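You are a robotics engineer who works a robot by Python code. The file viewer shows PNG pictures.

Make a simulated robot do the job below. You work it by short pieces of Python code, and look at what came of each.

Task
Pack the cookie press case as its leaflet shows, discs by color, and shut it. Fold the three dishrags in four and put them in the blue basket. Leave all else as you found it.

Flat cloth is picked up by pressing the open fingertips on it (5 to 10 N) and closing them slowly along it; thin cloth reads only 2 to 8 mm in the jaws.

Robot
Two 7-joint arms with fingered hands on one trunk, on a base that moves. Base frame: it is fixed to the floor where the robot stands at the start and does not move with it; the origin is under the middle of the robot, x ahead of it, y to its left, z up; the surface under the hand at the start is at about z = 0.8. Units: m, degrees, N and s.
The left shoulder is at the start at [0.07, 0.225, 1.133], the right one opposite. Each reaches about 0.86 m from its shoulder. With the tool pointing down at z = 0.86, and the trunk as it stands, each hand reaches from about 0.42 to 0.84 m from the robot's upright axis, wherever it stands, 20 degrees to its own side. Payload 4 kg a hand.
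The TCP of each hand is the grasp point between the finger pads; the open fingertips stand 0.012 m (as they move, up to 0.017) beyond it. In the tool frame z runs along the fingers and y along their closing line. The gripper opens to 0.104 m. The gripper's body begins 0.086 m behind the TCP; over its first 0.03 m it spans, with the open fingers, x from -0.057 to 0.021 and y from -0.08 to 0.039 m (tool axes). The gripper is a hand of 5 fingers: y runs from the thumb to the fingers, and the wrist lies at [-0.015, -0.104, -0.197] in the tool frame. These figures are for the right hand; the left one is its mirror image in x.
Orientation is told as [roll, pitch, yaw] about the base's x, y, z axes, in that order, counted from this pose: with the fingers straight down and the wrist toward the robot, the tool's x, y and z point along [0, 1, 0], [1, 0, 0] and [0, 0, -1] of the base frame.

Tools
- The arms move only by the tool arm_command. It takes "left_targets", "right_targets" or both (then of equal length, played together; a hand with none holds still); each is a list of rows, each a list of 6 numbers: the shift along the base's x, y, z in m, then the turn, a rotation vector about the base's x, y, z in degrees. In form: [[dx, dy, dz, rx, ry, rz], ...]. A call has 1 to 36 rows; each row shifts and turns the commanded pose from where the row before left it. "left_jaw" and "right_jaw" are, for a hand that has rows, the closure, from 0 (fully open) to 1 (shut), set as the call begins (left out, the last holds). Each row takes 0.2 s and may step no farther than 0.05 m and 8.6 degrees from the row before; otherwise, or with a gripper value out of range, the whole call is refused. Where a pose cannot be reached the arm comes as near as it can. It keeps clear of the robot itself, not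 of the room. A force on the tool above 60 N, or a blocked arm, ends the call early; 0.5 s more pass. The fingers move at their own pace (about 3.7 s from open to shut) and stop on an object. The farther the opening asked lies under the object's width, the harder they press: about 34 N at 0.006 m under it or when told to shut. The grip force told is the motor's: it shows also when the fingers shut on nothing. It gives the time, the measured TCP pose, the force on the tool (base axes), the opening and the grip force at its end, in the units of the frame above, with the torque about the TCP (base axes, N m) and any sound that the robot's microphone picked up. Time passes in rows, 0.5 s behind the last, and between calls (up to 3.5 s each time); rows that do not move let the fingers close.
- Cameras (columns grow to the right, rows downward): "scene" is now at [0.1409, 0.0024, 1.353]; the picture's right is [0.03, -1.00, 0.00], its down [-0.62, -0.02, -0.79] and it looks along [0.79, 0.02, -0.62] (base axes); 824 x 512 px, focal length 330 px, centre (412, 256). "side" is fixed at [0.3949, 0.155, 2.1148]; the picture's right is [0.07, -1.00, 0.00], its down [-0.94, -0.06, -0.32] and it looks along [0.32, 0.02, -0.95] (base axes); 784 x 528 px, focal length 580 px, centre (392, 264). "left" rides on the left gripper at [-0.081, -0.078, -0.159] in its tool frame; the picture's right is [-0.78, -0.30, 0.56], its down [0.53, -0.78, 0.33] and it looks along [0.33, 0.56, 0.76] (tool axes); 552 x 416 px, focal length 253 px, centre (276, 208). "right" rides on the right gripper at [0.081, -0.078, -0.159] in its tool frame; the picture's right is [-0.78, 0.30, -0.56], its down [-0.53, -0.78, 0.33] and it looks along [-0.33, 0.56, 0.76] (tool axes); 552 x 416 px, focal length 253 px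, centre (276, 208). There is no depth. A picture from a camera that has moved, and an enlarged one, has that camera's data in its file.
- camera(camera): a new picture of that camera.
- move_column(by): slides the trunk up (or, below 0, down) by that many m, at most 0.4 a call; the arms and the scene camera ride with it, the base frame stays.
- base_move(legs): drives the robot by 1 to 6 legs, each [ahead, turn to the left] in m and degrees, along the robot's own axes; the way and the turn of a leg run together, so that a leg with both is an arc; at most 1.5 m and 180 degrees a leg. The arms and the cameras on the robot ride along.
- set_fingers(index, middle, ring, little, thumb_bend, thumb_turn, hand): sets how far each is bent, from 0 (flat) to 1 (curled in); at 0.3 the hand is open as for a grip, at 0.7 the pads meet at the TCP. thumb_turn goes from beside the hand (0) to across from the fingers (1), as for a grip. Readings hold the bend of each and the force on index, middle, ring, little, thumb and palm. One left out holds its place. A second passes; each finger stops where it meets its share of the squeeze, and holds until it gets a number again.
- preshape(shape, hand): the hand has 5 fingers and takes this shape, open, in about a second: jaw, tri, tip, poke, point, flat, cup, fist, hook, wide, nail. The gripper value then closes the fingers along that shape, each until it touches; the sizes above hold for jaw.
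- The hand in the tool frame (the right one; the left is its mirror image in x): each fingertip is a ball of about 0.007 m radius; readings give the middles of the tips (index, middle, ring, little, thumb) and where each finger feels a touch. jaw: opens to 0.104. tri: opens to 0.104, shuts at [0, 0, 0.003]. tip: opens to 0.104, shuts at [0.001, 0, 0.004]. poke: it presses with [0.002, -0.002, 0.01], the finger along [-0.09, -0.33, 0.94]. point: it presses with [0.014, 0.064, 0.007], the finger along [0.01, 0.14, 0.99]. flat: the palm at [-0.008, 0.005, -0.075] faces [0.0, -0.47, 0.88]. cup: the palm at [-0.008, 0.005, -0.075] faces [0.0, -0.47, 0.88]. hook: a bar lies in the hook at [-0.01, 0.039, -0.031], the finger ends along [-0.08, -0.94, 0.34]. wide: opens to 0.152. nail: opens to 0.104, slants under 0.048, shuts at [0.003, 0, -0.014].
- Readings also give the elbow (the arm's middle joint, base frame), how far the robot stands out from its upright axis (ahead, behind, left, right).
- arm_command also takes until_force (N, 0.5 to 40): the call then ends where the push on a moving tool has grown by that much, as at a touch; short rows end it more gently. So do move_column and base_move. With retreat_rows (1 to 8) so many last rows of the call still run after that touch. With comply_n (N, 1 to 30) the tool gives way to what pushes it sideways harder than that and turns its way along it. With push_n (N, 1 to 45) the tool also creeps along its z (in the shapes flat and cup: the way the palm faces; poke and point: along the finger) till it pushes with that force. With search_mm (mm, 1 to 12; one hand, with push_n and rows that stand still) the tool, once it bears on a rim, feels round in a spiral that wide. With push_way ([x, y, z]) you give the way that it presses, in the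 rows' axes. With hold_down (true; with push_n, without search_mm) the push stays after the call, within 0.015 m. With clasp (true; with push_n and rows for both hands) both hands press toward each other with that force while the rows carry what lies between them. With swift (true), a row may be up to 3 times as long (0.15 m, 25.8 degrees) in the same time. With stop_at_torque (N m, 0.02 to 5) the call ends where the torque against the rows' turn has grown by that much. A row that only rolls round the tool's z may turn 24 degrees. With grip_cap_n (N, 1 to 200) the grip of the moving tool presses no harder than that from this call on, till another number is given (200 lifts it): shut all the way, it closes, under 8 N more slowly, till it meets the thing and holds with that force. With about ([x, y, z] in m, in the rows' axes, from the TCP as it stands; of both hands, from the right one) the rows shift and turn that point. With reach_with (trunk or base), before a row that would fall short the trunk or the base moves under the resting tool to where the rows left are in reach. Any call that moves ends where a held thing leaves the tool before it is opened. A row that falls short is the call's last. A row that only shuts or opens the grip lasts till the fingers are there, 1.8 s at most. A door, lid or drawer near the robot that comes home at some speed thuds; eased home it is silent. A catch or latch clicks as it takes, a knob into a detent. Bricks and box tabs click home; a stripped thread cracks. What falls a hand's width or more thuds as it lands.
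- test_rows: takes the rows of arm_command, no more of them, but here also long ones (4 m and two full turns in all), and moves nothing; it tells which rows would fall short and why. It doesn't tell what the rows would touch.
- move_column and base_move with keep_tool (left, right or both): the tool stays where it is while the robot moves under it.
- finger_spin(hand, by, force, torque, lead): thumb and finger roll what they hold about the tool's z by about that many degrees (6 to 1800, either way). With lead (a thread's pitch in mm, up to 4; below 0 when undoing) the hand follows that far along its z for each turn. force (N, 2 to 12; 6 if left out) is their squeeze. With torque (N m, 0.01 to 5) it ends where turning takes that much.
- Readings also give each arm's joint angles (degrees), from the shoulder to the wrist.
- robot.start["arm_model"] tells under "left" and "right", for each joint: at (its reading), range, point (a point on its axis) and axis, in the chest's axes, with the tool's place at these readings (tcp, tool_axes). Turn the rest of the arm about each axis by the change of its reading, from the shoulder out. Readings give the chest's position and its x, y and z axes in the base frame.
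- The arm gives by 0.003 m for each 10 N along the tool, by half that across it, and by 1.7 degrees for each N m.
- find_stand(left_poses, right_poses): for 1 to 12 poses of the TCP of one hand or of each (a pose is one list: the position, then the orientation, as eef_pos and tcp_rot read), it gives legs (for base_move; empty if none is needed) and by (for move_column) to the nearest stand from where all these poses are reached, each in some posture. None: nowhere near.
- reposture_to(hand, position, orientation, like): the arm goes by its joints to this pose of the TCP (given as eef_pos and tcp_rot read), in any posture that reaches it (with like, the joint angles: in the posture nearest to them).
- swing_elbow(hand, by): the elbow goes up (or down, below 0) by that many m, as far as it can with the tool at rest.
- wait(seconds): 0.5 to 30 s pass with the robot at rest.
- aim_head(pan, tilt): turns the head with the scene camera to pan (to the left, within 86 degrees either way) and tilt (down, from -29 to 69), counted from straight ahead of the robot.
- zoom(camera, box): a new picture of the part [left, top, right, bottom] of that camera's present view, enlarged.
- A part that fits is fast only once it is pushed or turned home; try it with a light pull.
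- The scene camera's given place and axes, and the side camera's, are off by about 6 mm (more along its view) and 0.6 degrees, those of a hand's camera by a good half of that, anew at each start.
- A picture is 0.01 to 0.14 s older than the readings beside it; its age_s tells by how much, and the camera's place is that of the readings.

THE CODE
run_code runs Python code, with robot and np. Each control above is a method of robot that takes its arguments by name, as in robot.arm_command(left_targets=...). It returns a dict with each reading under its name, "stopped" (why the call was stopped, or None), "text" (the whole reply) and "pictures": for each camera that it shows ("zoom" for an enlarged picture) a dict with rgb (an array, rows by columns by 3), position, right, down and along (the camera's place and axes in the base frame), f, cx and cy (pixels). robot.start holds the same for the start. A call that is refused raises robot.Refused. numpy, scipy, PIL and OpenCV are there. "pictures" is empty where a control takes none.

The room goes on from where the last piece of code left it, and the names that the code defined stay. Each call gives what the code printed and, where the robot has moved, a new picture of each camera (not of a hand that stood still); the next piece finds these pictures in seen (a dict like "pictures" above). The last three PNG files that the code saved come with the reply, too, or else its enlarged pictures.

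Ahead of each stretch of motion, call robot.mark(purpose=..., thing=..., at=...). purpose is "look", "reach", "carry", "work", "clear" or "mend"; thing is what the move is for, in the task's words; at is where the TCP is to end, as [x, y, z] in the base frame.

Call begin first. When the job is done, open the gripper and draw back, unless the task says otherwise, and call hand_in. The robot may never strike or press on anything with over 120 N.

Request:
begin()

```text
The code runs in /workdir/runs/start0.
time: 0.0
left_eef_pos: [0.4268, 0.2411, 1.018]
left_tcp_rot: [0.0, 0.0, 0.0]
left_force: [0.0, 0.0, 0.0]
left_ft_torque: [0.0, 0.0, 0.0]
left_width: 0.1037
left_gripper_force: 0.1
left_shape: jaw
left_bend: [0.3, 0.3, 0.3, 0.3, 0.3, 0.97]
left_finger forces: [0.1, 0.1, 0.0, 0.1, 0.1, 0.1]
left_fingertips: [[-0.0061, 0.0583, 0.0026], [0.0109, 0.059, 0.0038], [0.0268, 0.06, 0.0005], [0.0432, 0.0574, -0.0186], [0.0005, -0.0589, 0.0023]]
left_joint angles: [57.7, 59.3, -32.4, 138.0, 64.4, -105.5, 58.5]
left_elbow: [0.229, 0.503, 1.052]
right_eef_pos: [0.503, -0.0768, 1.093]
right_tcp_rot: [0.0, 0.1, 0.0]
right_force: [0.0, 0.0, 0.0]
right_ft_torque: [0.0, 0.0, 0.0]
right_width: 0.1037
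right_gripper_force: 0.1
right_shape: jaw
right_bend: [0.3, 0.3, 0.3, 0.3, 0.3, 0.97]
right_finger forces: [0.1, 0.1, 0.1, 0.0, 0.0, 0.1]
right_fingertips: [[0.0055, 0.058, 0.0026], [-0.0108, 0.059, 0.0038], [-0.0281, 0.0586, 0.0], [-0.0435, 0.0576, -0.0187], [0.0005, -0.0593, 0.0022]]
right_joint angles: [104.8, 32.8, -77.3, 112.8, 72.9, -97.2, 76.8]
right_elbow: [0.347, -0.388, 1.21]
trunk travel left (down, up): [-0.628, 0.312]
robot x, y, heading: [0.0007, 0.0014, -0.0]
stands out: [0.58, 0.27, 0.58, 0.46]
chest position: [0.0002, 0.0001, 1.1326]
chest axes: [[1.0, 0.0, -0.0001], [0.0, 1.0, -0.0001], [0.0001, 0.0001, 1.0]]
head pan, tilt: [1.5, 38.2]
at 0 s; pictures: scene, right, left, side
```

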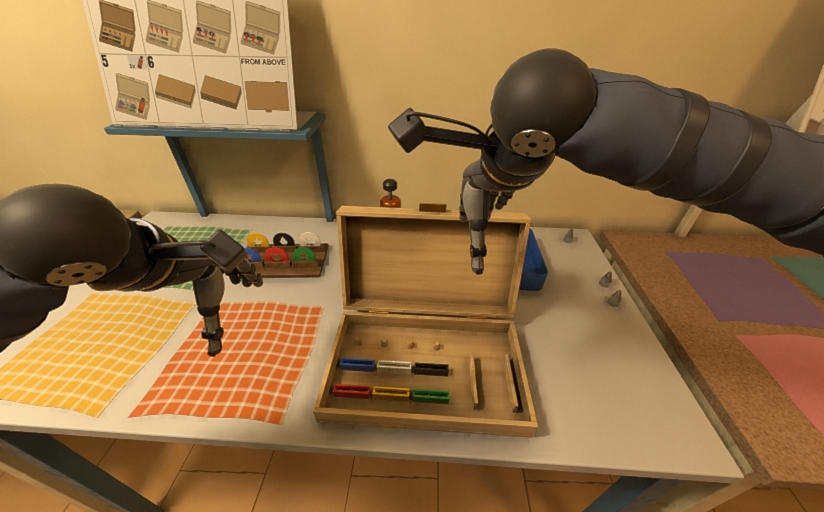

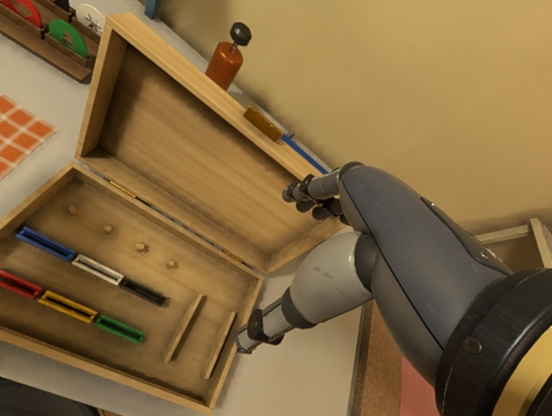

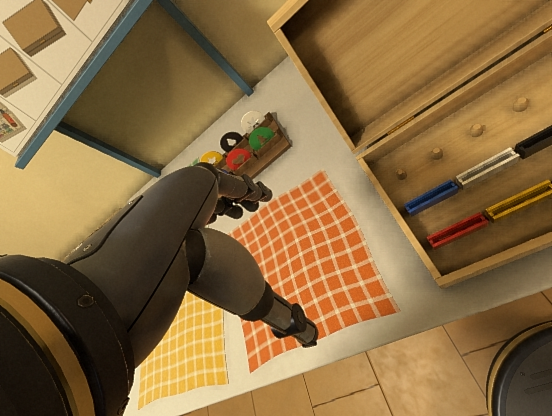

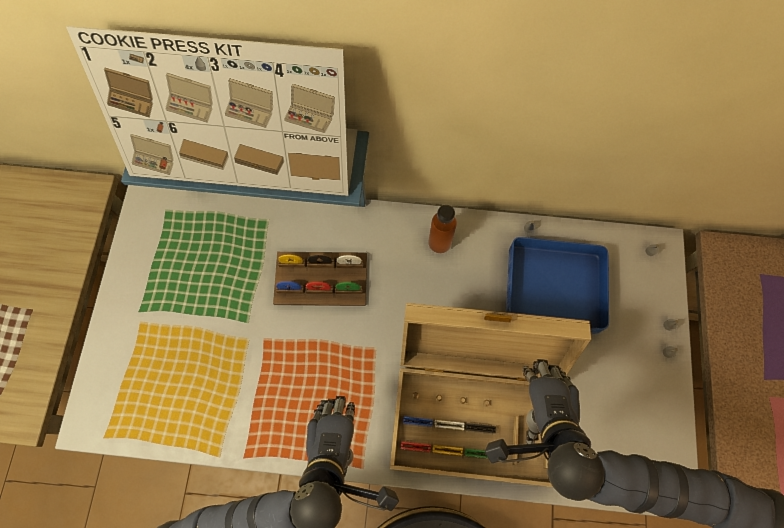

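```python
import json
print(robot.start.keys())
r1=robot.zoom(camera="side", box=[60,20,230,130])
r2=robot.zoom(camera="side", box=[200,40,360,145])
r3=robot.zoom(camera="side", box=[90,105,260,205])
print(r1['text'])
print({k:(v.shape if hasattr(v,'shape') else v) for k,v in r1['pictures']['zoom'].items()})
```

```text
dict_keys(['stopped', 'text', 'time', 'left_eef_pos', 'left_tcp_rot', 'left_force', 'left_ft_torque', 'left_width', 'left_gripper_force', 'left_shape', 'left_bend', 'left_finger forces', 'left_fingertips', 'left_joint angles', 'left_elbow', 'right_eef_pos', 'right_tcp_rot', 'right_force', 'right_ft_torque', 'right_width', 'right_gripper_force', 'right_shape', 'right_bend', 'right_finger forces', 'right_fingertips', 'right_joint angles', 'right_elbow', 'trunk travel left (down, up)', 'robot x, y, heading', 'stands out', 'chest position', 'chest axes', 'head pan, tilt', 'pictures', 'arm_model'])
4.61 times; it has an f, cx and cy of its own
{'position': (3,), 'right': (3,), 'down': (3,), 'along': (3,), 'f': 2673.5, 'cx': 1531.1, 'cy': 1135.6, 'age_s': 0.034, 'rgb': (528, 784, 3)}
at 0 s; pictures: 002_zoom.png, 003_zoom.png, 004_zoom.png
```

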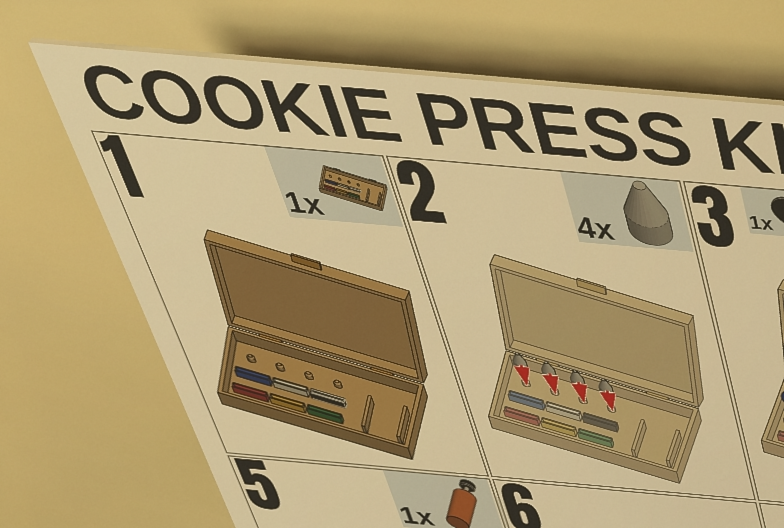

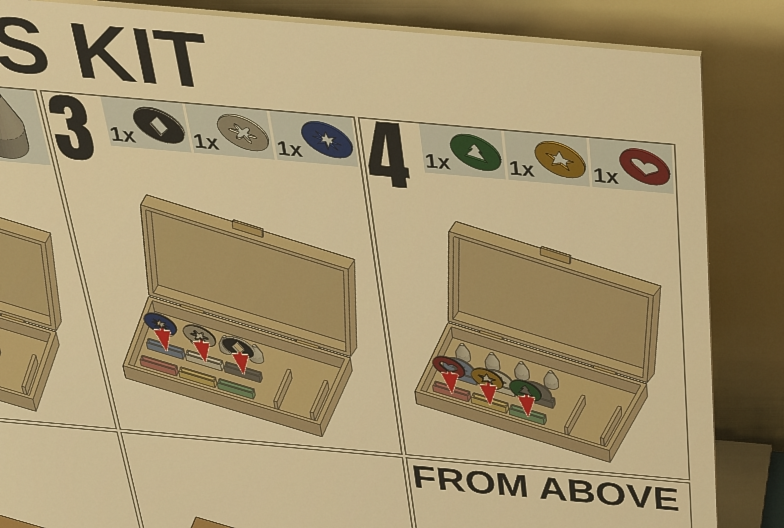

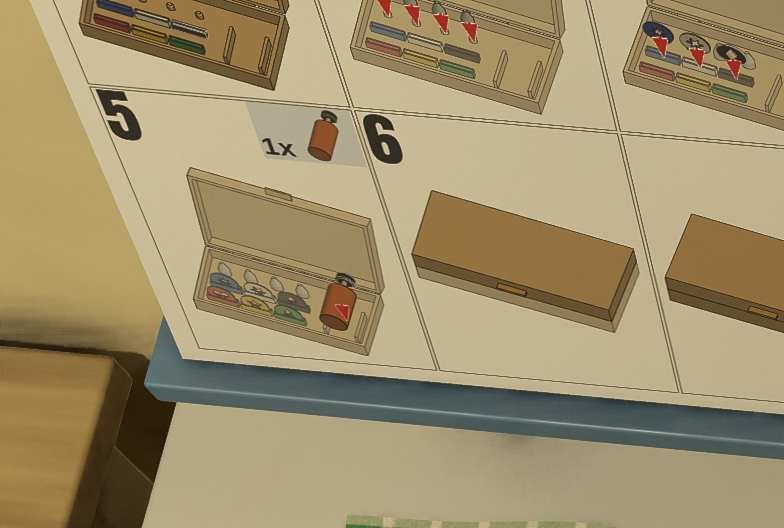

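```python
r1=robot.zoom(camera="side", box=[115,125,205,185])
r2=robot.zoom(camera="scene", box=[100,40,200,130])
r3=robot.zoom(camera="scene", box=[180,0,300,130])
print(r1['text'],r2['text'])
```

```text
8.71 times; it has an f, cx and cy of its own 5.69 times; it has an f, cx and cy of its own
at 0 s; pictures: 005_zoom.png, 006_zoom.png, 007_zoom.png
```

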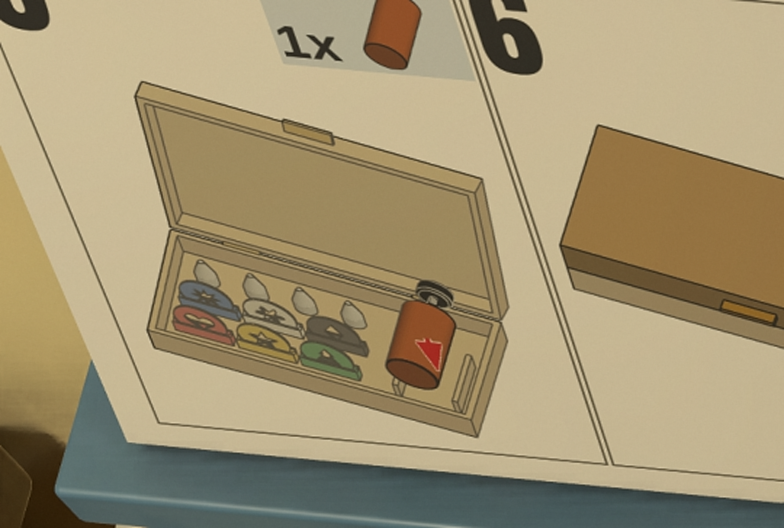

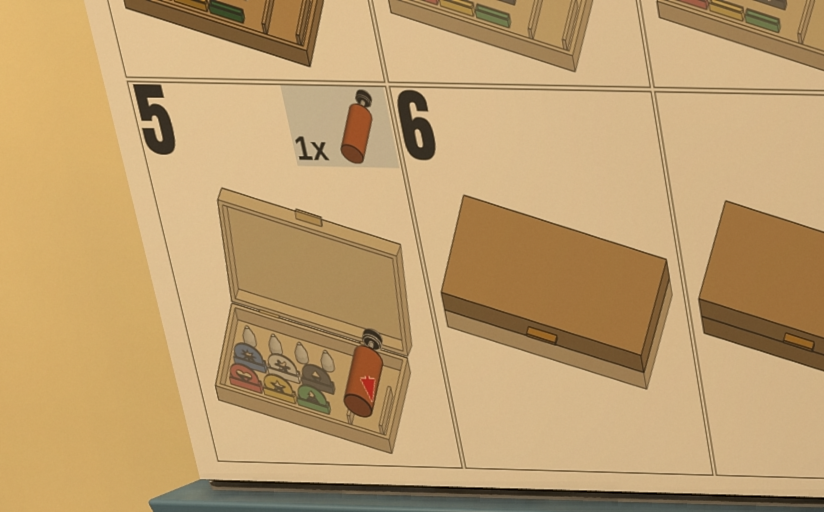

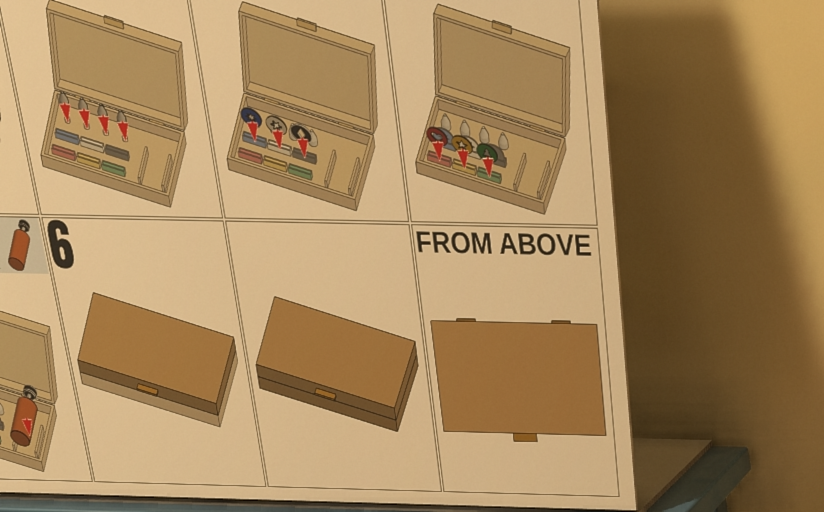

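```python
Z={}
def zoom(cam,box,name=None):
    r=robot.zoom(camera=cam, box=box); p=r['pictures']['zoom']
    if name: Z[name]=p
    return p
zoom("scene",[305,290,545,440],'case_sc')
zoom("side",[380,350,580,490],'case_sd')
zoom("right",[0,150,280,400],'case_r')
```

```text
at 0 s; pictures: 008_zoom.png, 009_zoom.png, 010_zoom.png
```

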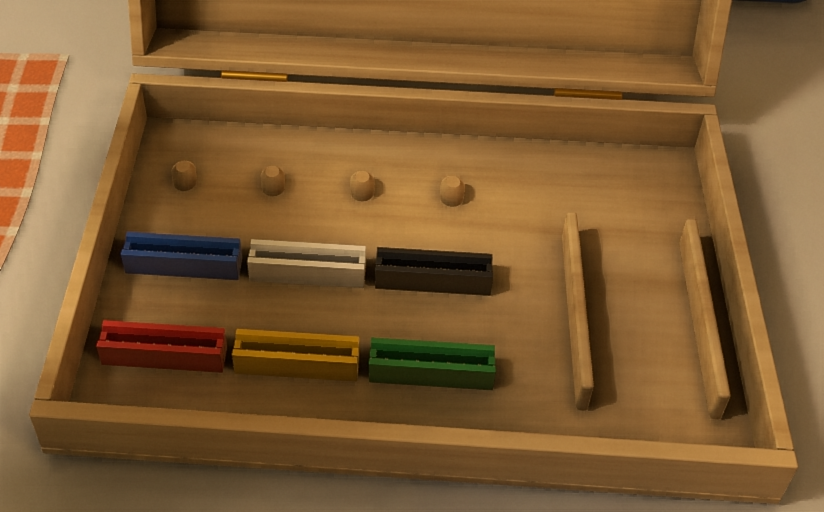

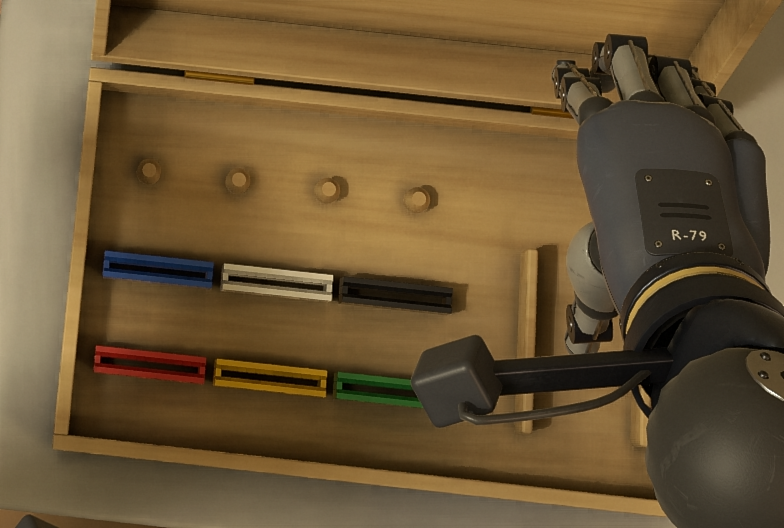

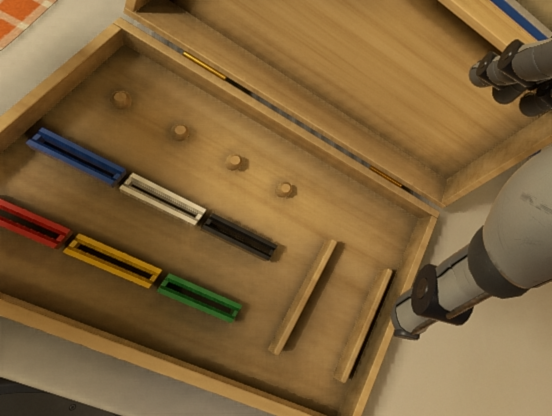

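```python
zoom("scene",[540,215,660,320],'noz_sc')
zoom("side",[500,200,700,380],'noz_sd')
zoom("side",[260,230,390,320],'rack_sd')
```

```text
at 0 s; pictures: 011_zoom.png, 012_zoom.png, 013_zoom.png
```

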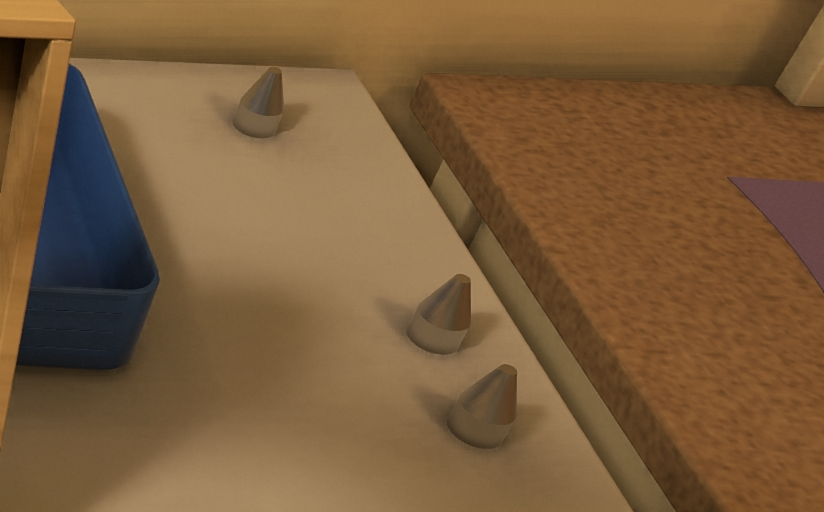

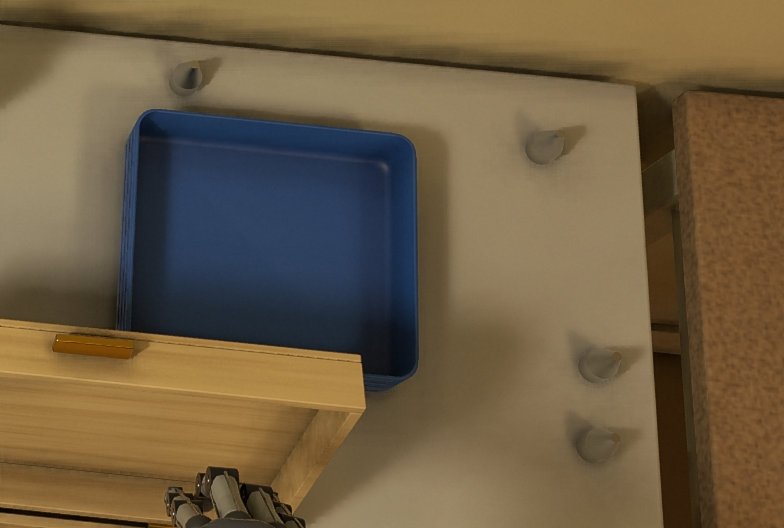

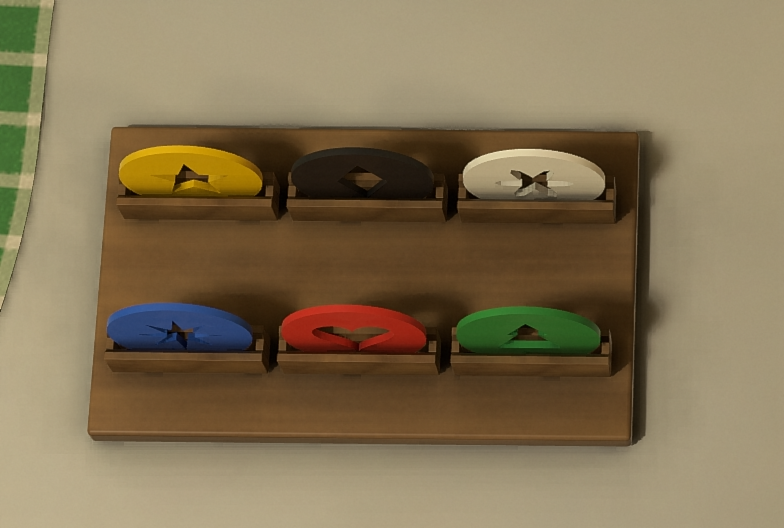

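```python
zoom("scene",[225,215,345,295],'rack_sc')
zoom("left",[180,90,310,200],'rack_l')
zoom("side",[380,185,520,280],'press_sd')
```

```text
at 0 s; pictures: 014_zoom.png, 015_zoom.png, 016_zoom.png
```

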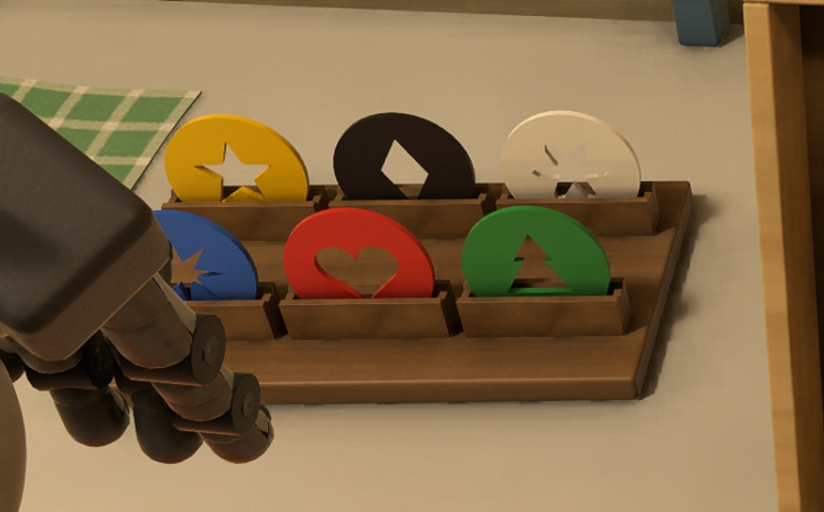

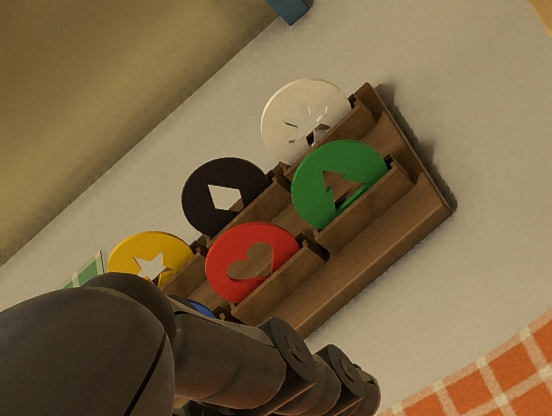

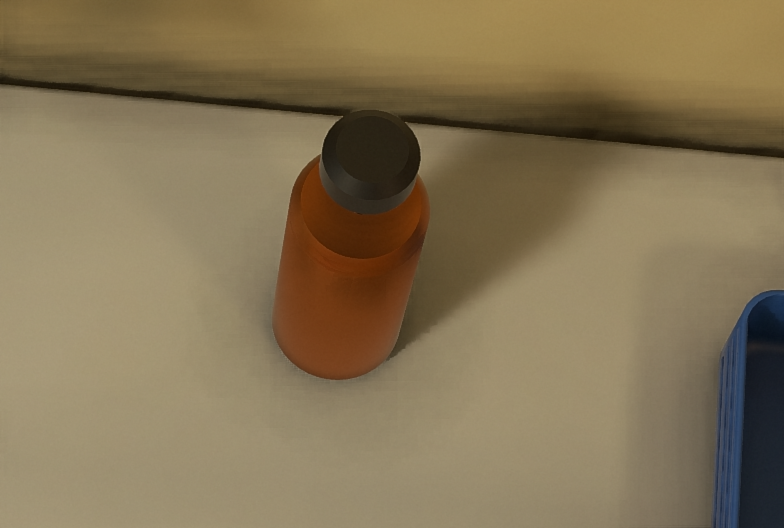

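```python
from scipy.spatial.transform import Rotation as Rot
from scipy.optimize import least_squares
from PIL import Image, ImageDraw
import cv2
np.set_printoptions(precision=4,suppress=True,linewidth=160)
S0=robot.start['pictures']
def ray(p,u,v):
    d=np.array(p['along'])+np.array(p['right'])*(u-p['cx'])/p['f']+np.array(p['down'])*(v-p['cy'])/p['f']
    return np.array(p['position']),d/np.linalg.norm(d)
def onz(p,u,v,z):
    o,d=ray(p,u,v); return o+d*(z-o[2])/d[2]
def proj(p,X):
    X=np.array(X,float)-p['position']; z=X@p['along']
    return np.array([p['cx']+p['f']*(X@p['right'])/z,p['cy']+p['f']*(X@p['down'])/z]).T
def tri(*obs):
    A=np.zeros((3,3));b=np.zeros(3);R=[]
    for p,u,v in obs:
        o,d=ray(p,u,v);M=np.eye(3)-np.outer(d,d);A+=M;b+=M@o;R.append((M,o))
    X=np.linalg.solve(A,b)
    return X,np.array([np.linalg.norm(M@(X-o)) for M,o in R])
sc,sd,cr=Z['case_sc'],Z['case_sd'],Z['case_r']
for n,a,b,c in [('peg1',(184,166),(149,169),(121,97)),('peg2',(273,171),(239,178),(179,131)),('peg3',(361,176),(327,187),(233,161)),('peg4',(452,182),(416,197),(284,188)),
   ('cornerBL',(131,75),(91,68),(117,21))]:
    print(n,tri((sc,*a),(sd,*b)),tri((sc,*a),(sd,*b),(cr,*c)))
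print('FL',tri((sc,31,402),(sd,53,448)))
for n,a,b in [('n far',(273,70),(562,138)),('n mid',(461,278),(617,356)),('n near',(508,369),(615,437))]:
    print(n,tri((Z['noz_sc'],*a),(Z['noz_sd'],*b)))
for n,a,b,c in [('yel',(229,116),(190,149),(149,233)),('blk',(394,114),(362,151),(222,158)),('wht',(565,112),(535,152),(298,80)),('red',(350,210),(352,308),(245,224)),('grn',(530,208),(529,310),(335,141))]:
    print(n,tri((Z['rack_sc'],*a),(Z['rack_sd'],*b)))
print('rack corner FR',tri((Z['rack_sc'],638,398),(Z['rack_sd'],631,445),(Z['rack_l'],455,211)))
for k in S0: print(k,{kk:v for kk,v in S0[k].items() if kk!='rgb'})
print(json.dumps(robot.start['arm_model'],default=lambda x:x.tolist()))
```

```text
peg1 (array([0.5355, 0.1145, 0.8397]), array([0.0009, 0.0009])) (array([0.536 , 0.1114, 0.8346]), array([0.0052, 0.0021, 0.0072]))
peg2 (array([0.5338, 0.0637, 0.8394]), array([0.0017, 0.0017])) (array([0.5329, 0.0605, 0.8373]), array([0.0051, 0.0022, 0.0069]))
peg3 (array([0.5323, 0.0139, 0.8389]), array([0.0024, 0.0024])) (array([0.5305, 0.011 , 0.839 ]), array([0.0053, 0.0024, 0.0066]))
peg4 (array([ 0.5304, -0.0368,  0.8376]), array([0.0026, 0.0026])) (array([ 0.5286, -0.0393,  0.8393]), array([0.0051, 0.002 , 0.0057]))
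cornerBL (array([0.588 , 0.1517, 0.8556]), array([0.0014, 0.0014])) (array([0.5878, 0.149 , 0.8494]), array([0.0063, 0.0022, 0.0082]))
FL (array([0.3829, 0.1569, 0.8707]), array([0.0013, 0.0013]))
n far (array([ 0.9119, -0.4243,  0.8489]), array([0.0066, 0.0066]))
n mid (array([ 0.7382, -0.4546,  0.8442]), array([0.0063, 0.0063]))
n near (array([ 0.6755, -0.4479,  0.8438]), array([0.0061, 0.0061]))
yel (array([0.8203, 0.4132, 0.8832]), array([0.0003, 0.0003]))
blk (array([0.8235, 0.3477, 0.8834]), array([0.0005, 0.0005]))
wht (array([0.828 , 0.2813, 0.8824]), array([0.0004, 0.0004]))
red (array([0.7611, 0.3441, 0.8825]), array([0.0003, 0.0003]))
grn (array([0.7648, 0.2775, 0.8821]), array([0.0001, 0.0001]))
rack corner FR (array([0.7328, 0.241 , 0.8085]), array([0.0062, 0.0021, 0.007 ]))
scene {'position': array([0.1409, 0.0024, 1.353 ]), 'right': array([ 0.026 , -0.9997,  0.0001]), 'down': array([-0.6184, -0.0161, -0.7857]), 'along': array([ 0.7854,  0.0204, -0.6186]), 'f': 330.0, 'cx': 412.0, 'cy': 256.0, 'age_s': 0.018}
right {'position': array([0.4245, 0.0043, 1.2518]), 'right': array([ 0.2974, -0.7762,  0.5559]), 'down': array([-0.7763, -0.5355, -0.3325]), 'along': array([ 0.5557, -0.3327, -0.7618]), 'f': 253.4, 'cx': 276.0, 'cy': 208.0, 'age_s': 0.039}
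left {'position': array([0.3486, 0.1612, 1.1769]), 'right': array([-0.2951, -0.7762, -0.5573]), 'down': array([-0.7776,  0.5339, -0.3319]), 'along': array([ 0.5551,  0.3354, -0.7612]), 'f': 253.4, 'cx': 276.0, 'cy': 208.0, 'age_s': 0.025}
side {'position': array([0.3949, 0.155 , 2.1148]), 'right': array([ 0.068 , -0.9977,  0.    ]), 'down': array([-0.944 , -0.0643, -0.3236]), 'along': array([ 0.3229,  0.022 , -0.9462]), 'f': 579.7, 'cx': 392.0, 'cy': 264.0, 'age_s': 0.034}
{"left": {"at": [57.75, 59.34, -32.37, 138.0, 64.42, -105.47, 58.53], "range": [[-66.0, 170.0], [-23.0, 147.0], [-147.0, 147.0], [2.0, 144.0], [-164.0, 164.0], [-115.0, 115.0], [-172.0, 172.0]], "point": [[0.0698, 0.1549, 0.0001], [0.0698, 0.2249, 0.0001], [0.1125, 0.3101, -0.0268], [0.229, 0.5033, -0.0803], [0.2712, 0.4292, -0.0258], [0.3221, 0.256, 0.0829], [0.3552, 0.256, 0.039]], "axis": [[0.0, -1.0, -0.0001], [0.5335, -0.0001, 0.8458], [-0.4313, -0.8603, 0.272], [0.3289, -0.4306, -0.8405], [-0.2416, 0.822, -0.5157], [-0.6815, -0.5221, -0.5129], [-0.6014, 0.0001, 0.7989]], "slides": [false, false, false, false, false, false, false], "tcp": [0.4264, 0.2409, -0.1144], "tool_axes": [[0.0, 1.0, -0.0001], [1.0, 0.0, -0.0005], [-0.0005, -0.0001, -1.0]]}, "right": {"at": [104.77, 32.85, -77.32, 112.77, 72.94, -97.24, 76.78], "range": [[-66.0, 170.0], [-23.0, 147.0], [-147.0, 147.0], [2.0, 144.0], [-164.0, 164.0], [-115.0, 115.0], [-172.0, 172.0]], "point": [[0.0698, -0.1551, 0.0001], [0.0698, -0.2251, 0.0001], [0.1503, -0.2788, 0.0213], [0.347, -0.3877, 0.0777], [0.376, -0.2956, 0.1079], [0.3983, -0.092, 0.1579], [0.4314, -0.092, 0.114]], "axis": [[0.0, -1.0, -0.0001], [0.2551, 0.0001, -0.9669], [0.8123, -0.5424, 0.2143], [-0.364, -0.1844, 0.913], [0.1059, 0.9657, 0.2373], [0.7779, -0.2291, 0.5851], [0.6011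, 0.0, -0.7992]], "slides": [false, false, false, false, false, false, false], "tcp": [0.5026, -0.077, -0.0394], "tool_axes": [[0.0004, 1.0, 0.0003], [1.0, -0.0004, -0.0009], [-0.0009, 0.0003, -1.0]]}}
at 0 s; pictures: none, as the robot has not moved
```

```python
zoom("scene",[320,325,458,411],'a_sc')
zoom("side",[388,380,519,468],'a_sd')
zoom("left",[390,90,552,260],'a_l')
import os
print(os.getcwd(),sorted(os.listdir('.'))[-10:])
```

```text
/workdir/runs/start0 ['.link', '.mark', '.new', '.shown', 'now.json', 'pics', 'printed.txt']
at 0 s; pictures: 017_zoom.png, 018_zoom.png, 019_zoom.png
```

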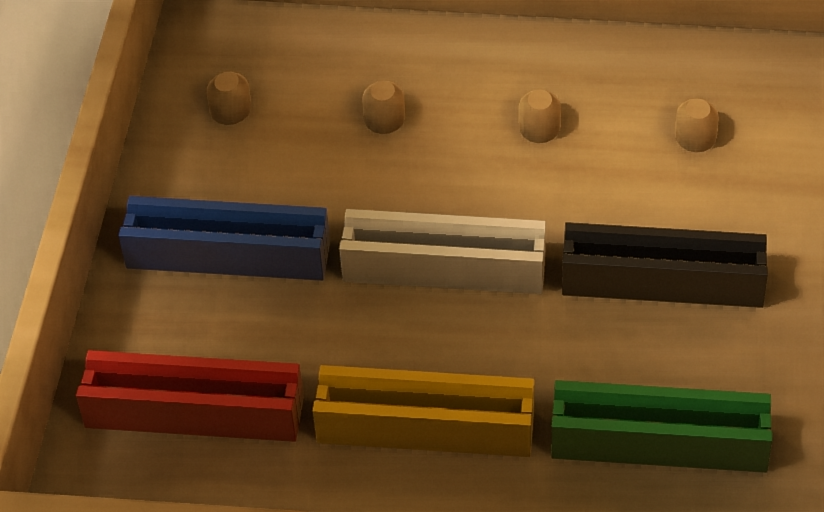

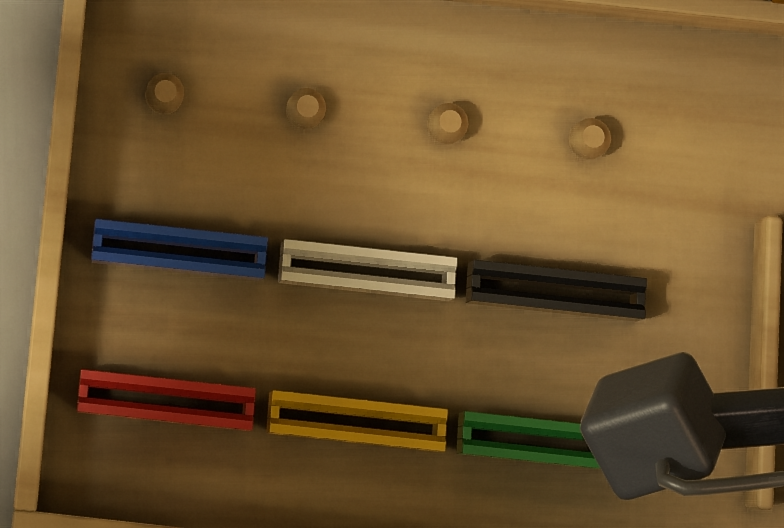

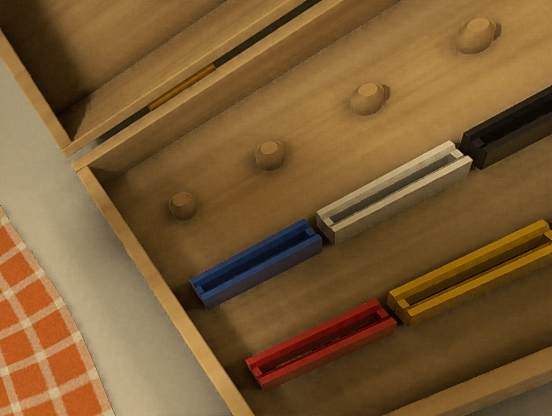

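```python
zoom("right",[0,215,170,350],'a_r')
zoom("right",[40,150,190,275],'b_r')
zoom("right",[140,240,290,415],'c_r')
```

```text
at 0 s; pictures: 020_zoom.png, 021_zoom.png, 022_zoom.png
```

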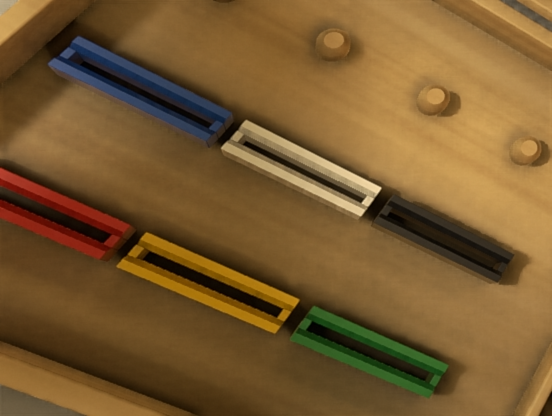

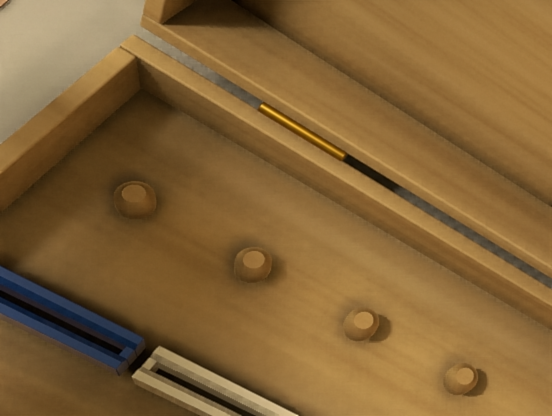

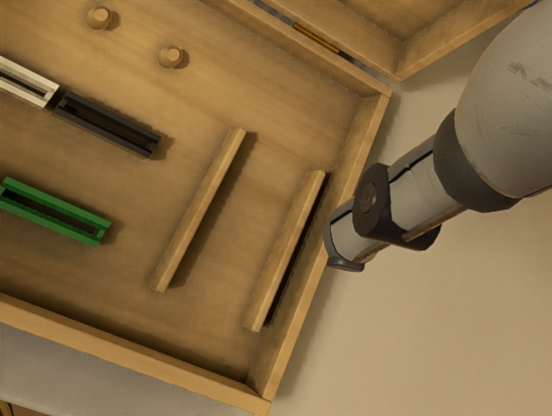

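```python
zoom("scene",[325,165,545,300],'lid_sc')
zoom("side",[395,285,605,400],'lid_sd')
zoom("right",[90,0,310,165],'lid_r')
```

```text
at 0 s; pictures: 023_zoom.png, 024_zoom.png, 025_zoom.png
```

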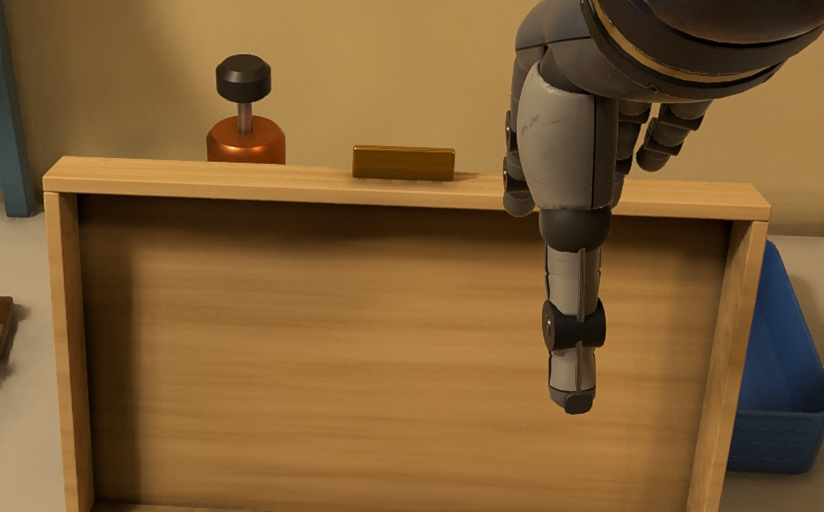

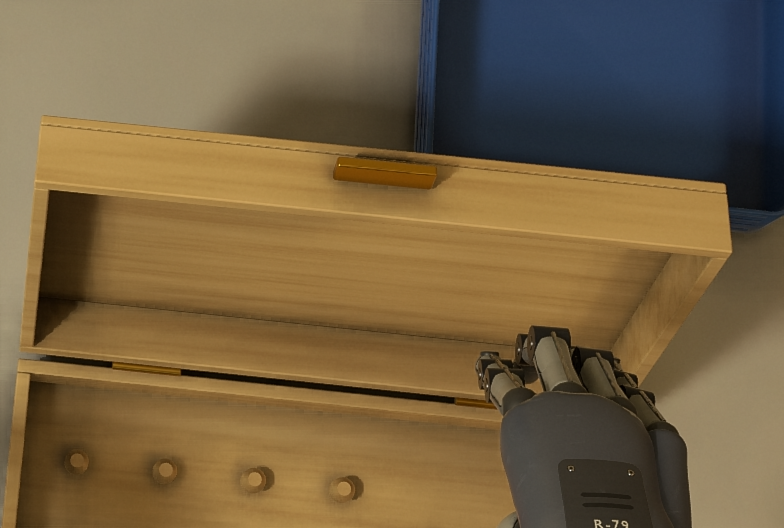

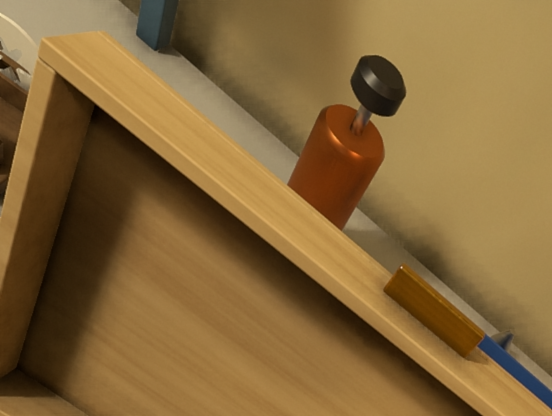

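```python
zoom("scene",[115,290,335,430],'or_sc')
zoom("side",[90,310,390,480],'or_sd')
zoom("left",[130,160,420,410],'or_l')
```

```text
at 0 s; pictures: 026_zoom.png, 027_zoom.png, 028_zoom.png
```

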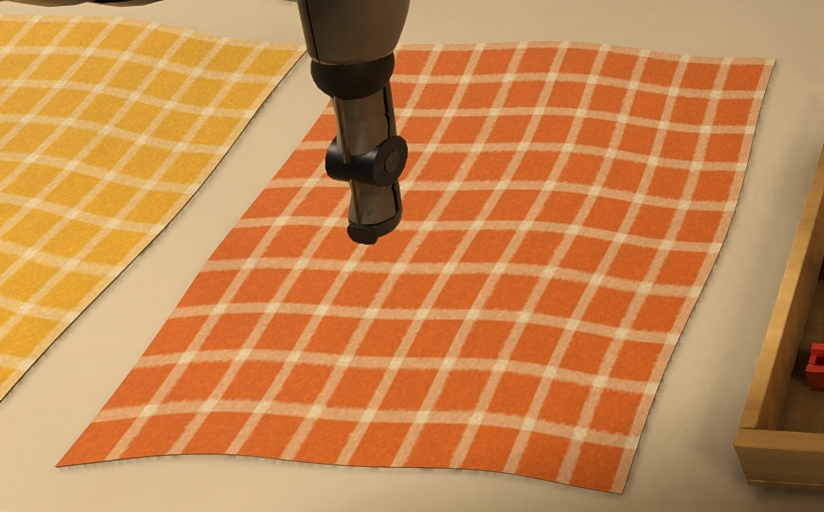

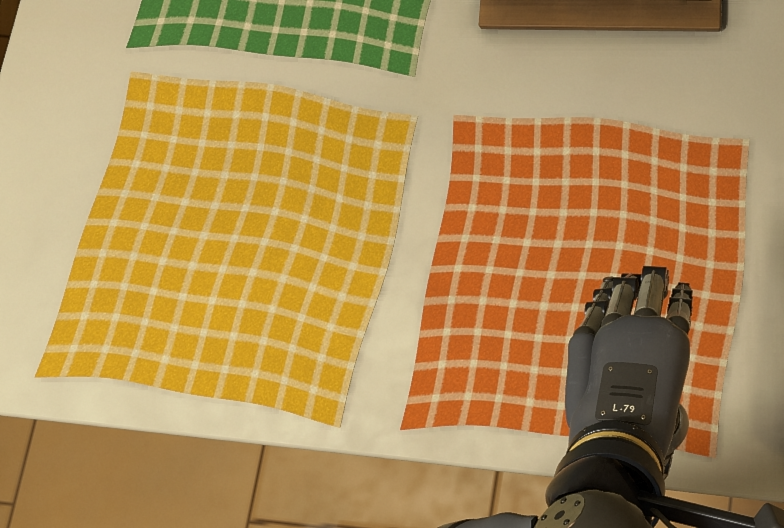

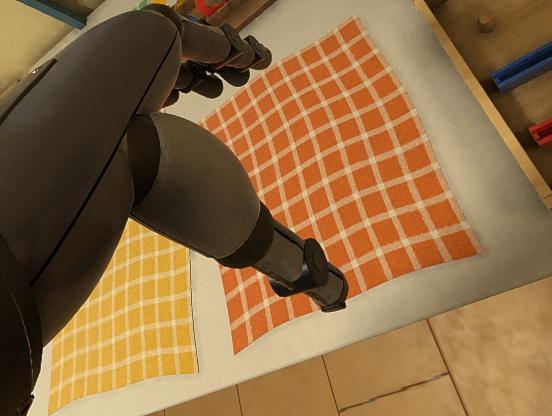

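```python
zoom("side",[110,185,330,335],'gr_sd')
zoom("scene",[0,280,230,430],'ye_sc')
zoom("side",[590,225,721,375],'noz2_sd')
```

```text
at 0 s; pictures: 029_zoom.png, 030_zoom.png, 031_zoom.png
```

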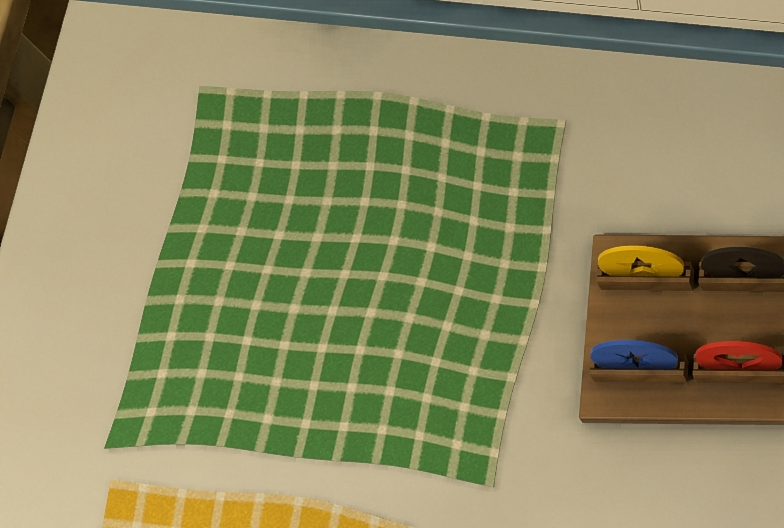

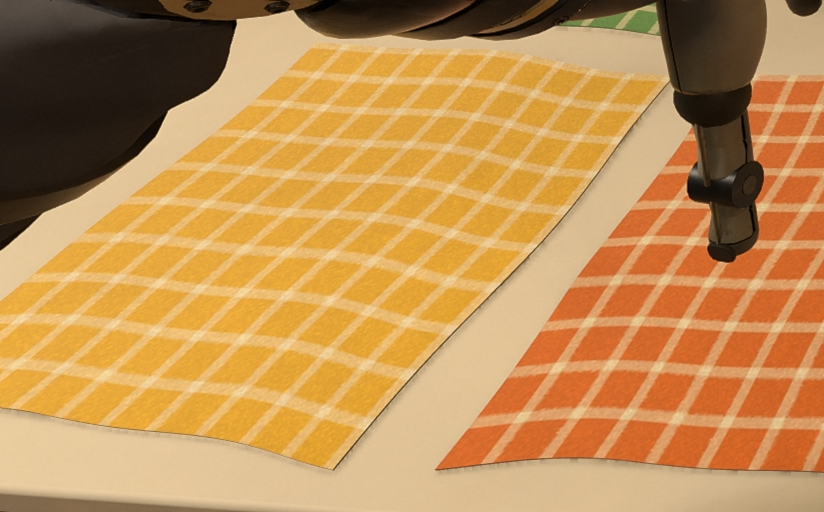

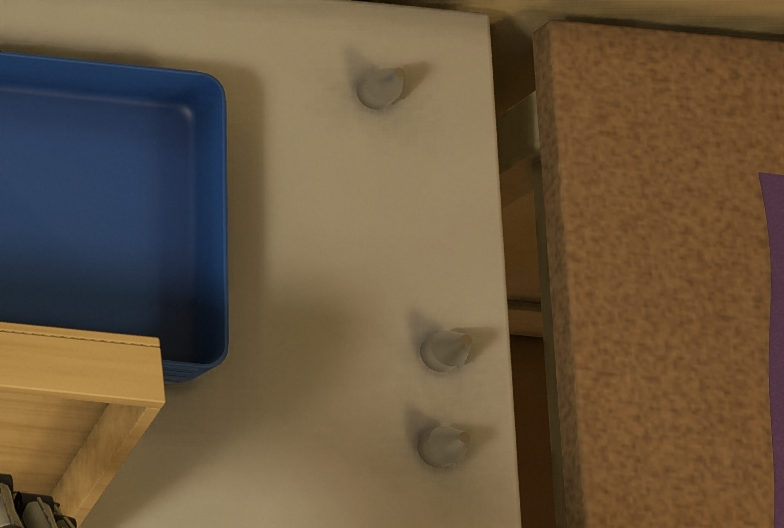

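```python
for k,p in Z.items():
    p['cam']={'sc':'scene','sd':'side','r':'right','l':'left'}[k.split('_')[-1]]
for k in S0: S0[k]['cam']=k; Z['0'+k]=S0[k]
OBS={}
def add(name,*o):
    OBS.setdefault(name,[]).extend(o)
add('peg1',('a_sc',227,80),('a_sd',165,91),('a_l',181,199),('b_r',134,194))
add('peg2',('a_sc',383,89),('a_sd',308,104),('a_l',269,148),('b_r',253,259),('a_r',334,40))
add('peg3',('a_sc',540,98),('a_sd',451,121),('a_l',369,90),('b_r',363,320),('a_r',434,95))
add('peg4',('a_sc',698,107),('a_sd',594,136),('a_l',480,25),('b_r',464,374),('a_r',529,146))
# slot top outer corners B=back F=front L/R
add('bluBL',('a_sc',128,197),('a_sd',95,219),('a_l',190,282),('a_r',75,37))
add('bluBR',('a_sc',327,208),('a_sd',267,238),('a_l',305,219),('a_r',232,116))
add('whtBL',('a_sc',345,209),('a_sd',284,239),('a_l',316,213),('a_r',246,120))
add('whtBR',('a_sc',545,221),('a_sd',457,258),('a_l',449,141),('a_r',382,188))
add('redBL',('a_sc',87,351),('a_sd',81,369),('a_l',245,362))
add('redBR',('a_sc',300,364),('a_sd',255,389),('a_l',377,299))
add('yelBL',('a_sc',319,366),('a_sd',273,390),('a_l',388,293),('a_r',144,233))
add('yelBR',('a_sc',534,379),('a_sd',448,409),('a_l',544,220),('a_r',299,301))
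add('grnBL',('a_sc',555,380),('a_sd',464,411),('a_r',315,306))
add('grnBR',('a_sc',770,394),('a_r',448,366))
add('blkBR',('a_sc',766,235),('a_sd',646,278),('a_r',513,253))
add('caseBL',('case_sc',131,75),('case_sd',91,68),('b_r',133,36),('a_l',73,163))
add('caseBR',('case_sc',716,105),('c_r',393,88))
add('caseFR',('case_sc',797,468),('c_r',268,414))
add('caseFL',('case_sc',31,417),('case_sd',53,448),('or_sc',734,446))
add('lidTL',('lid_sc',43,178),('lid_sd',36,181),('lid_r',42,39))
add('lidTLb',('lid_sc',63,156),('lid_sd',42,116),('lid_r',102,31))
add('lidTR',('lid_sc',771,207),('lid_sd',732,252))
add('lidTRb',('lid_sc',752,184),('lid_sd',725,183))
add('knob',('lid_sc',243,61),('press_sd',372,145),('lid_r',383,72))
add('orFL',('or_sc',55,467),('or_sd',400,430),('or_l',234,356),('ye_sc',435,470))
add('orFR',('or_sc',624,493),('or_sd',715,458),('or_l',485,253))
add('orBR',('or_sc',775,59),('or_sd',749,139),('or_l',357,15))
add('yeFR',('ye_sc',334,470),('or_sd',340,427),('or_l',198,373))
add('yeBL',('ye_sc',314,44),('or_sd',130,72))
add('yeFL',('or_sd',35,377),('or_l',47,416))
add('grBR',('rack_sc',201,91),('gr_sd',565,121),('rack_l',103,250))
add('rackFR',('rack_sc',638,398),('rack_sd',631,445),('rack_l',455,211))
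add('rackBR',('rack_sc',691,182),('rack_sd',638,131),('rack_l',367,83))
add('tabBR',('noz_sc',354,70),('noz2_sd',489,16))
add('n_far',('noz_sc',274,70),('noz2_sd',398,74))
add('n_mid',('noz_sc',462,278),('noz2_sd',466,341))
add('n_near',('noz_sc',508,369),('noz2_sd',464,436))
CAMS=['scene','side','left','right']
COR={c:np.zeros(6) for c in CAMS}
def fix(p,c=None):
    c=COR[p['cam']] if c is None else c
    M=np.array([p['right'],p['down'],p['along']]).T
    M2=M@Rot.from_rotvec(np.radians(c[3:])).as_matrix()
    q=dict(p); q['position']=np.array(p['position'])+M@c[:3]; q['right'],q['down'],q['along']=M2.T
    return q
SIG={'scene':[.004,.004,.006,.4,.4,.4],'side':[.004,.004,.006,.4,.4,.4],'left':[.002,.002,.003,.22,.22,.22],'right':[.002,.002,.003,.22,.22,.22]}
KNOWN={}
SAME=[['peg1','peg2','peg3','peg4'],['bluBL','bluBR','whtBL','whtBR','redBL','redBR','yelBL','yelBR','grnBL','grnBR','blkBR'],['caseBL','caseBR','caseFR','caseFL'],['lidTL','lidTR'],['lidTLb','lidTRb'],['n_far','n_mid','n_near'],['orFL','orFR','orBR','yeFR','yeBL','yeFL','grBR']]
PT={}
def bundle(verbose=True,thr=3):
    names=[n for n in OBS if len(OBS[n])>1 or n in KNOWN]
    x0=[COR[c] for c in CAMS]+[KNOWN[n][0] if n in KNOWN else tri(*[(fix(Z[k]),u,v) for k,u,v in OBS[n]])[0] for n in names]
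    x0=np.concatenate(x0)
    def res(x,show=False):
        C={c:x[6*i:6*i+6] for i,c in enumerate(CAMS)}; P={n:x[24+3*i:27+3*i] for i,n in enumerate(names)}
        F={};r=[]
        for n in names:
            for k,u,v in OBS[n]:
                if k not in F: F[k]=fix(Z[k],C[Z[k]['cam']])
                e=proj(F[k],P[n])-[u,v]
                dist=np.linalg.norm(P[n]-F[k]['position'])
                s=np.hypot(1.2,0.0003*F[k]['f']/dist)
                r.append(e/s)
                if show and np.linalg.norm(e/s)>thr: print('big',n,k,e)
            if n in KNOWN: r.append((P[n]-KNOWN[n][0])/KNOWN[n][1])
        for g in SAME:
            zs=np.array([P[n][2] for n in g if n in P]); r.append((zs-zs.mean())/(0.002 if g[0]=='orFL' else 0.0004))
        for c in CAMS: r.append(C[c]/SIG[c])
        return np.concatenate(r)
    s=least_squares(res,x0,loss='soft_l1',f_scale=2.0,x_scale=np.concatenate([SIG[c] for c in CAMS]+[[.002]*3]*len(names)))
    res(s.x,True)
    for i,c in enumerate(CAMS): COR[c]=s.x[6*i:6*i+6]
    for i,n in enumerate(names): PT[n]=s.x[24+3*i:27+3*i]
    print('rms',np.sqrt(np.mean(s.fun**2)))
    for c in CAMS: print(c,COR[c])
    if verbose:
        for n in names: print(n,PT[n])
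bundle()
```

```text
rms 0.4404493491035925
scene [ 0.0035  0.001  -0.0072 -0.5399  0.1667 -0.5651]
side [ 0.0005 -0.0011  0.0005  0.0174 -0.0686 -0.1621]
left [ 0.0013 -0.0007 -0.0036  0.2793 -0.0064 -0.0143]
right [-0.0028 -0.0021  0.0007  0.0862 -0.0574  0.1956]
peg1 [0.5395 0.1128 0.8184]
peg2 [0.5381 0.0608 0.8183]
peg3 [0.536  0.0086 0.8185]
peg4 [ 0.5344 -0.0437  0.8185]
bluBL [0.4915 0.1361 0.8218]
bluBR [0.4895 0.0733 0.8218]
whtBL [0.4897 0.0676 0.8217]
whtBR [0.4877 0.0052 0.8218]
redBL [0.4395 0.1378 0.8218]
redBR [0.4374 0.0751 0.8219]
yelBL [0.4372 0.0695 0.8218]
yelBR [0.4351 0.0068 0.8219]
grnBL [0.4352 0.0007 0.8218]
grnBR [ 0.4327 -0.0613  0.8219]
blkBR [ 0.4853 -0.0629  0.8217]
caseBL [0.5938 0.1508 0.8343]
caseBR [ 0.5828 -0.2011  0.8343]
caseFR [ 0.3724 -0.1934  0.8342]
caseFL [0.3834 0.1579 0.8343]
lidTL [0.652  0.1492 1.0411]
lidTLb [0.689  0.1481 1.0314]
lidTR [ 0.6405 -0.2015  1.0411]
lidTRb [ 0.6782 -0.2031  1.0313]
knob [0.9116 0.075  0.9786]
orFL [0.3812 0.476  0.7967]
orFR [0.3785 0.214  0.7963]
orBR [0.6427 0.2081 0.7956]
yeFR [0.3799 0.5257 0.7961]
yeBL [0.6635 0.7624 0.7958]
yeFL [0.4012 0.786  0.7964]
grBR [0.9417 0.4973 0.7952]
rackFR [0.7385 0.2407 0.7964]
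rackBR [0.869  0.2491 0.8044]
tabBR [ 0.987  -0.5194  0.7947]
n_far [ 0.9217 -0.434   0.8363]
n_mid [ 0.741  -0.4633  0.8363]
n_near [ 0.6784 -0.457   0.8362]
at 0 s; pictures: none, as the robot has not moved
```

```python
R0=np.array([[0,1,0],[1,0,0],[0,0,-1]],float).T
def rotm(rpy): return Rot.from_euler('xyz',rpy,degrees=True).as_matrix()@R0
def rpy_of(R): return Rot.from_matrix(R@R0.T).as_euler('xyz',degrees=True)
LAST=dict(robot.start)
def tips(h,r=None):
    r=r or LAST
    return np.array(r[h+'_eef_pos'])+np.array(r[h+'_fingertips'])@rotm(r[h+'_tcp_rot']).T
def overlay(p,pts=(),rad=None,lines=(),scale=1,name=None,col=(0,255,255)):
    q=fix(p); im=Image.fromarray(np.asarray(p['rgb']).astype(np.uint8))
    if scale!=1: im=im.resize((int(im.width*scale),int(im.height*scale)),Image.LANCZOS)
    d=ImageDraw.Draw(im)
    for X in pts:
        u,v=proj(q,X)*scale
        rr=2 if rad is None else scale*rad*q['f']/((np.array(X)-q['position'])@q['along'])
        d.ellipse([u-rr,v-rr,u+rr,v+rr],outline=col)
    for L in lines:
        d.line([tuple(w) for w in proj(q,np.array(L))*scale],fill=col)
    if name: im.save(name)
    return im
def zoom(cam,box,name=None):
    r=robot.zoom(camera=cam, box=[float(b) for b in box]); p=r['pictures']['zoom']; p['cam']=cam
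    if name: Z[name]=p
    return p
def mosaic(ims,name,cols=2):
    w=max(i.width for i in ims);h=max(i.height for i in ims)
    M=Image.new('RGB',(w*cols,h*((len(ims)+cols-1)//cols)))
    for k,i in enumerate(ims): M.paste(i,((k%cols)*w,(k//cols)*h))
    M.save(name)
T=np.vstack([tips('left'),tips('right')])
a=zoom('scene',[160,260,300,370]);b=zoom('scene',[430,190,560,285])
c=zoom('left',[220,160,360,360]);d=zoom('right',[210,160,360,365])
mosaic([overlay(p,T,0.007) for p in (a,b,c,d)],'m.png')
```

```text
at 0 s; pictures: m.png
```

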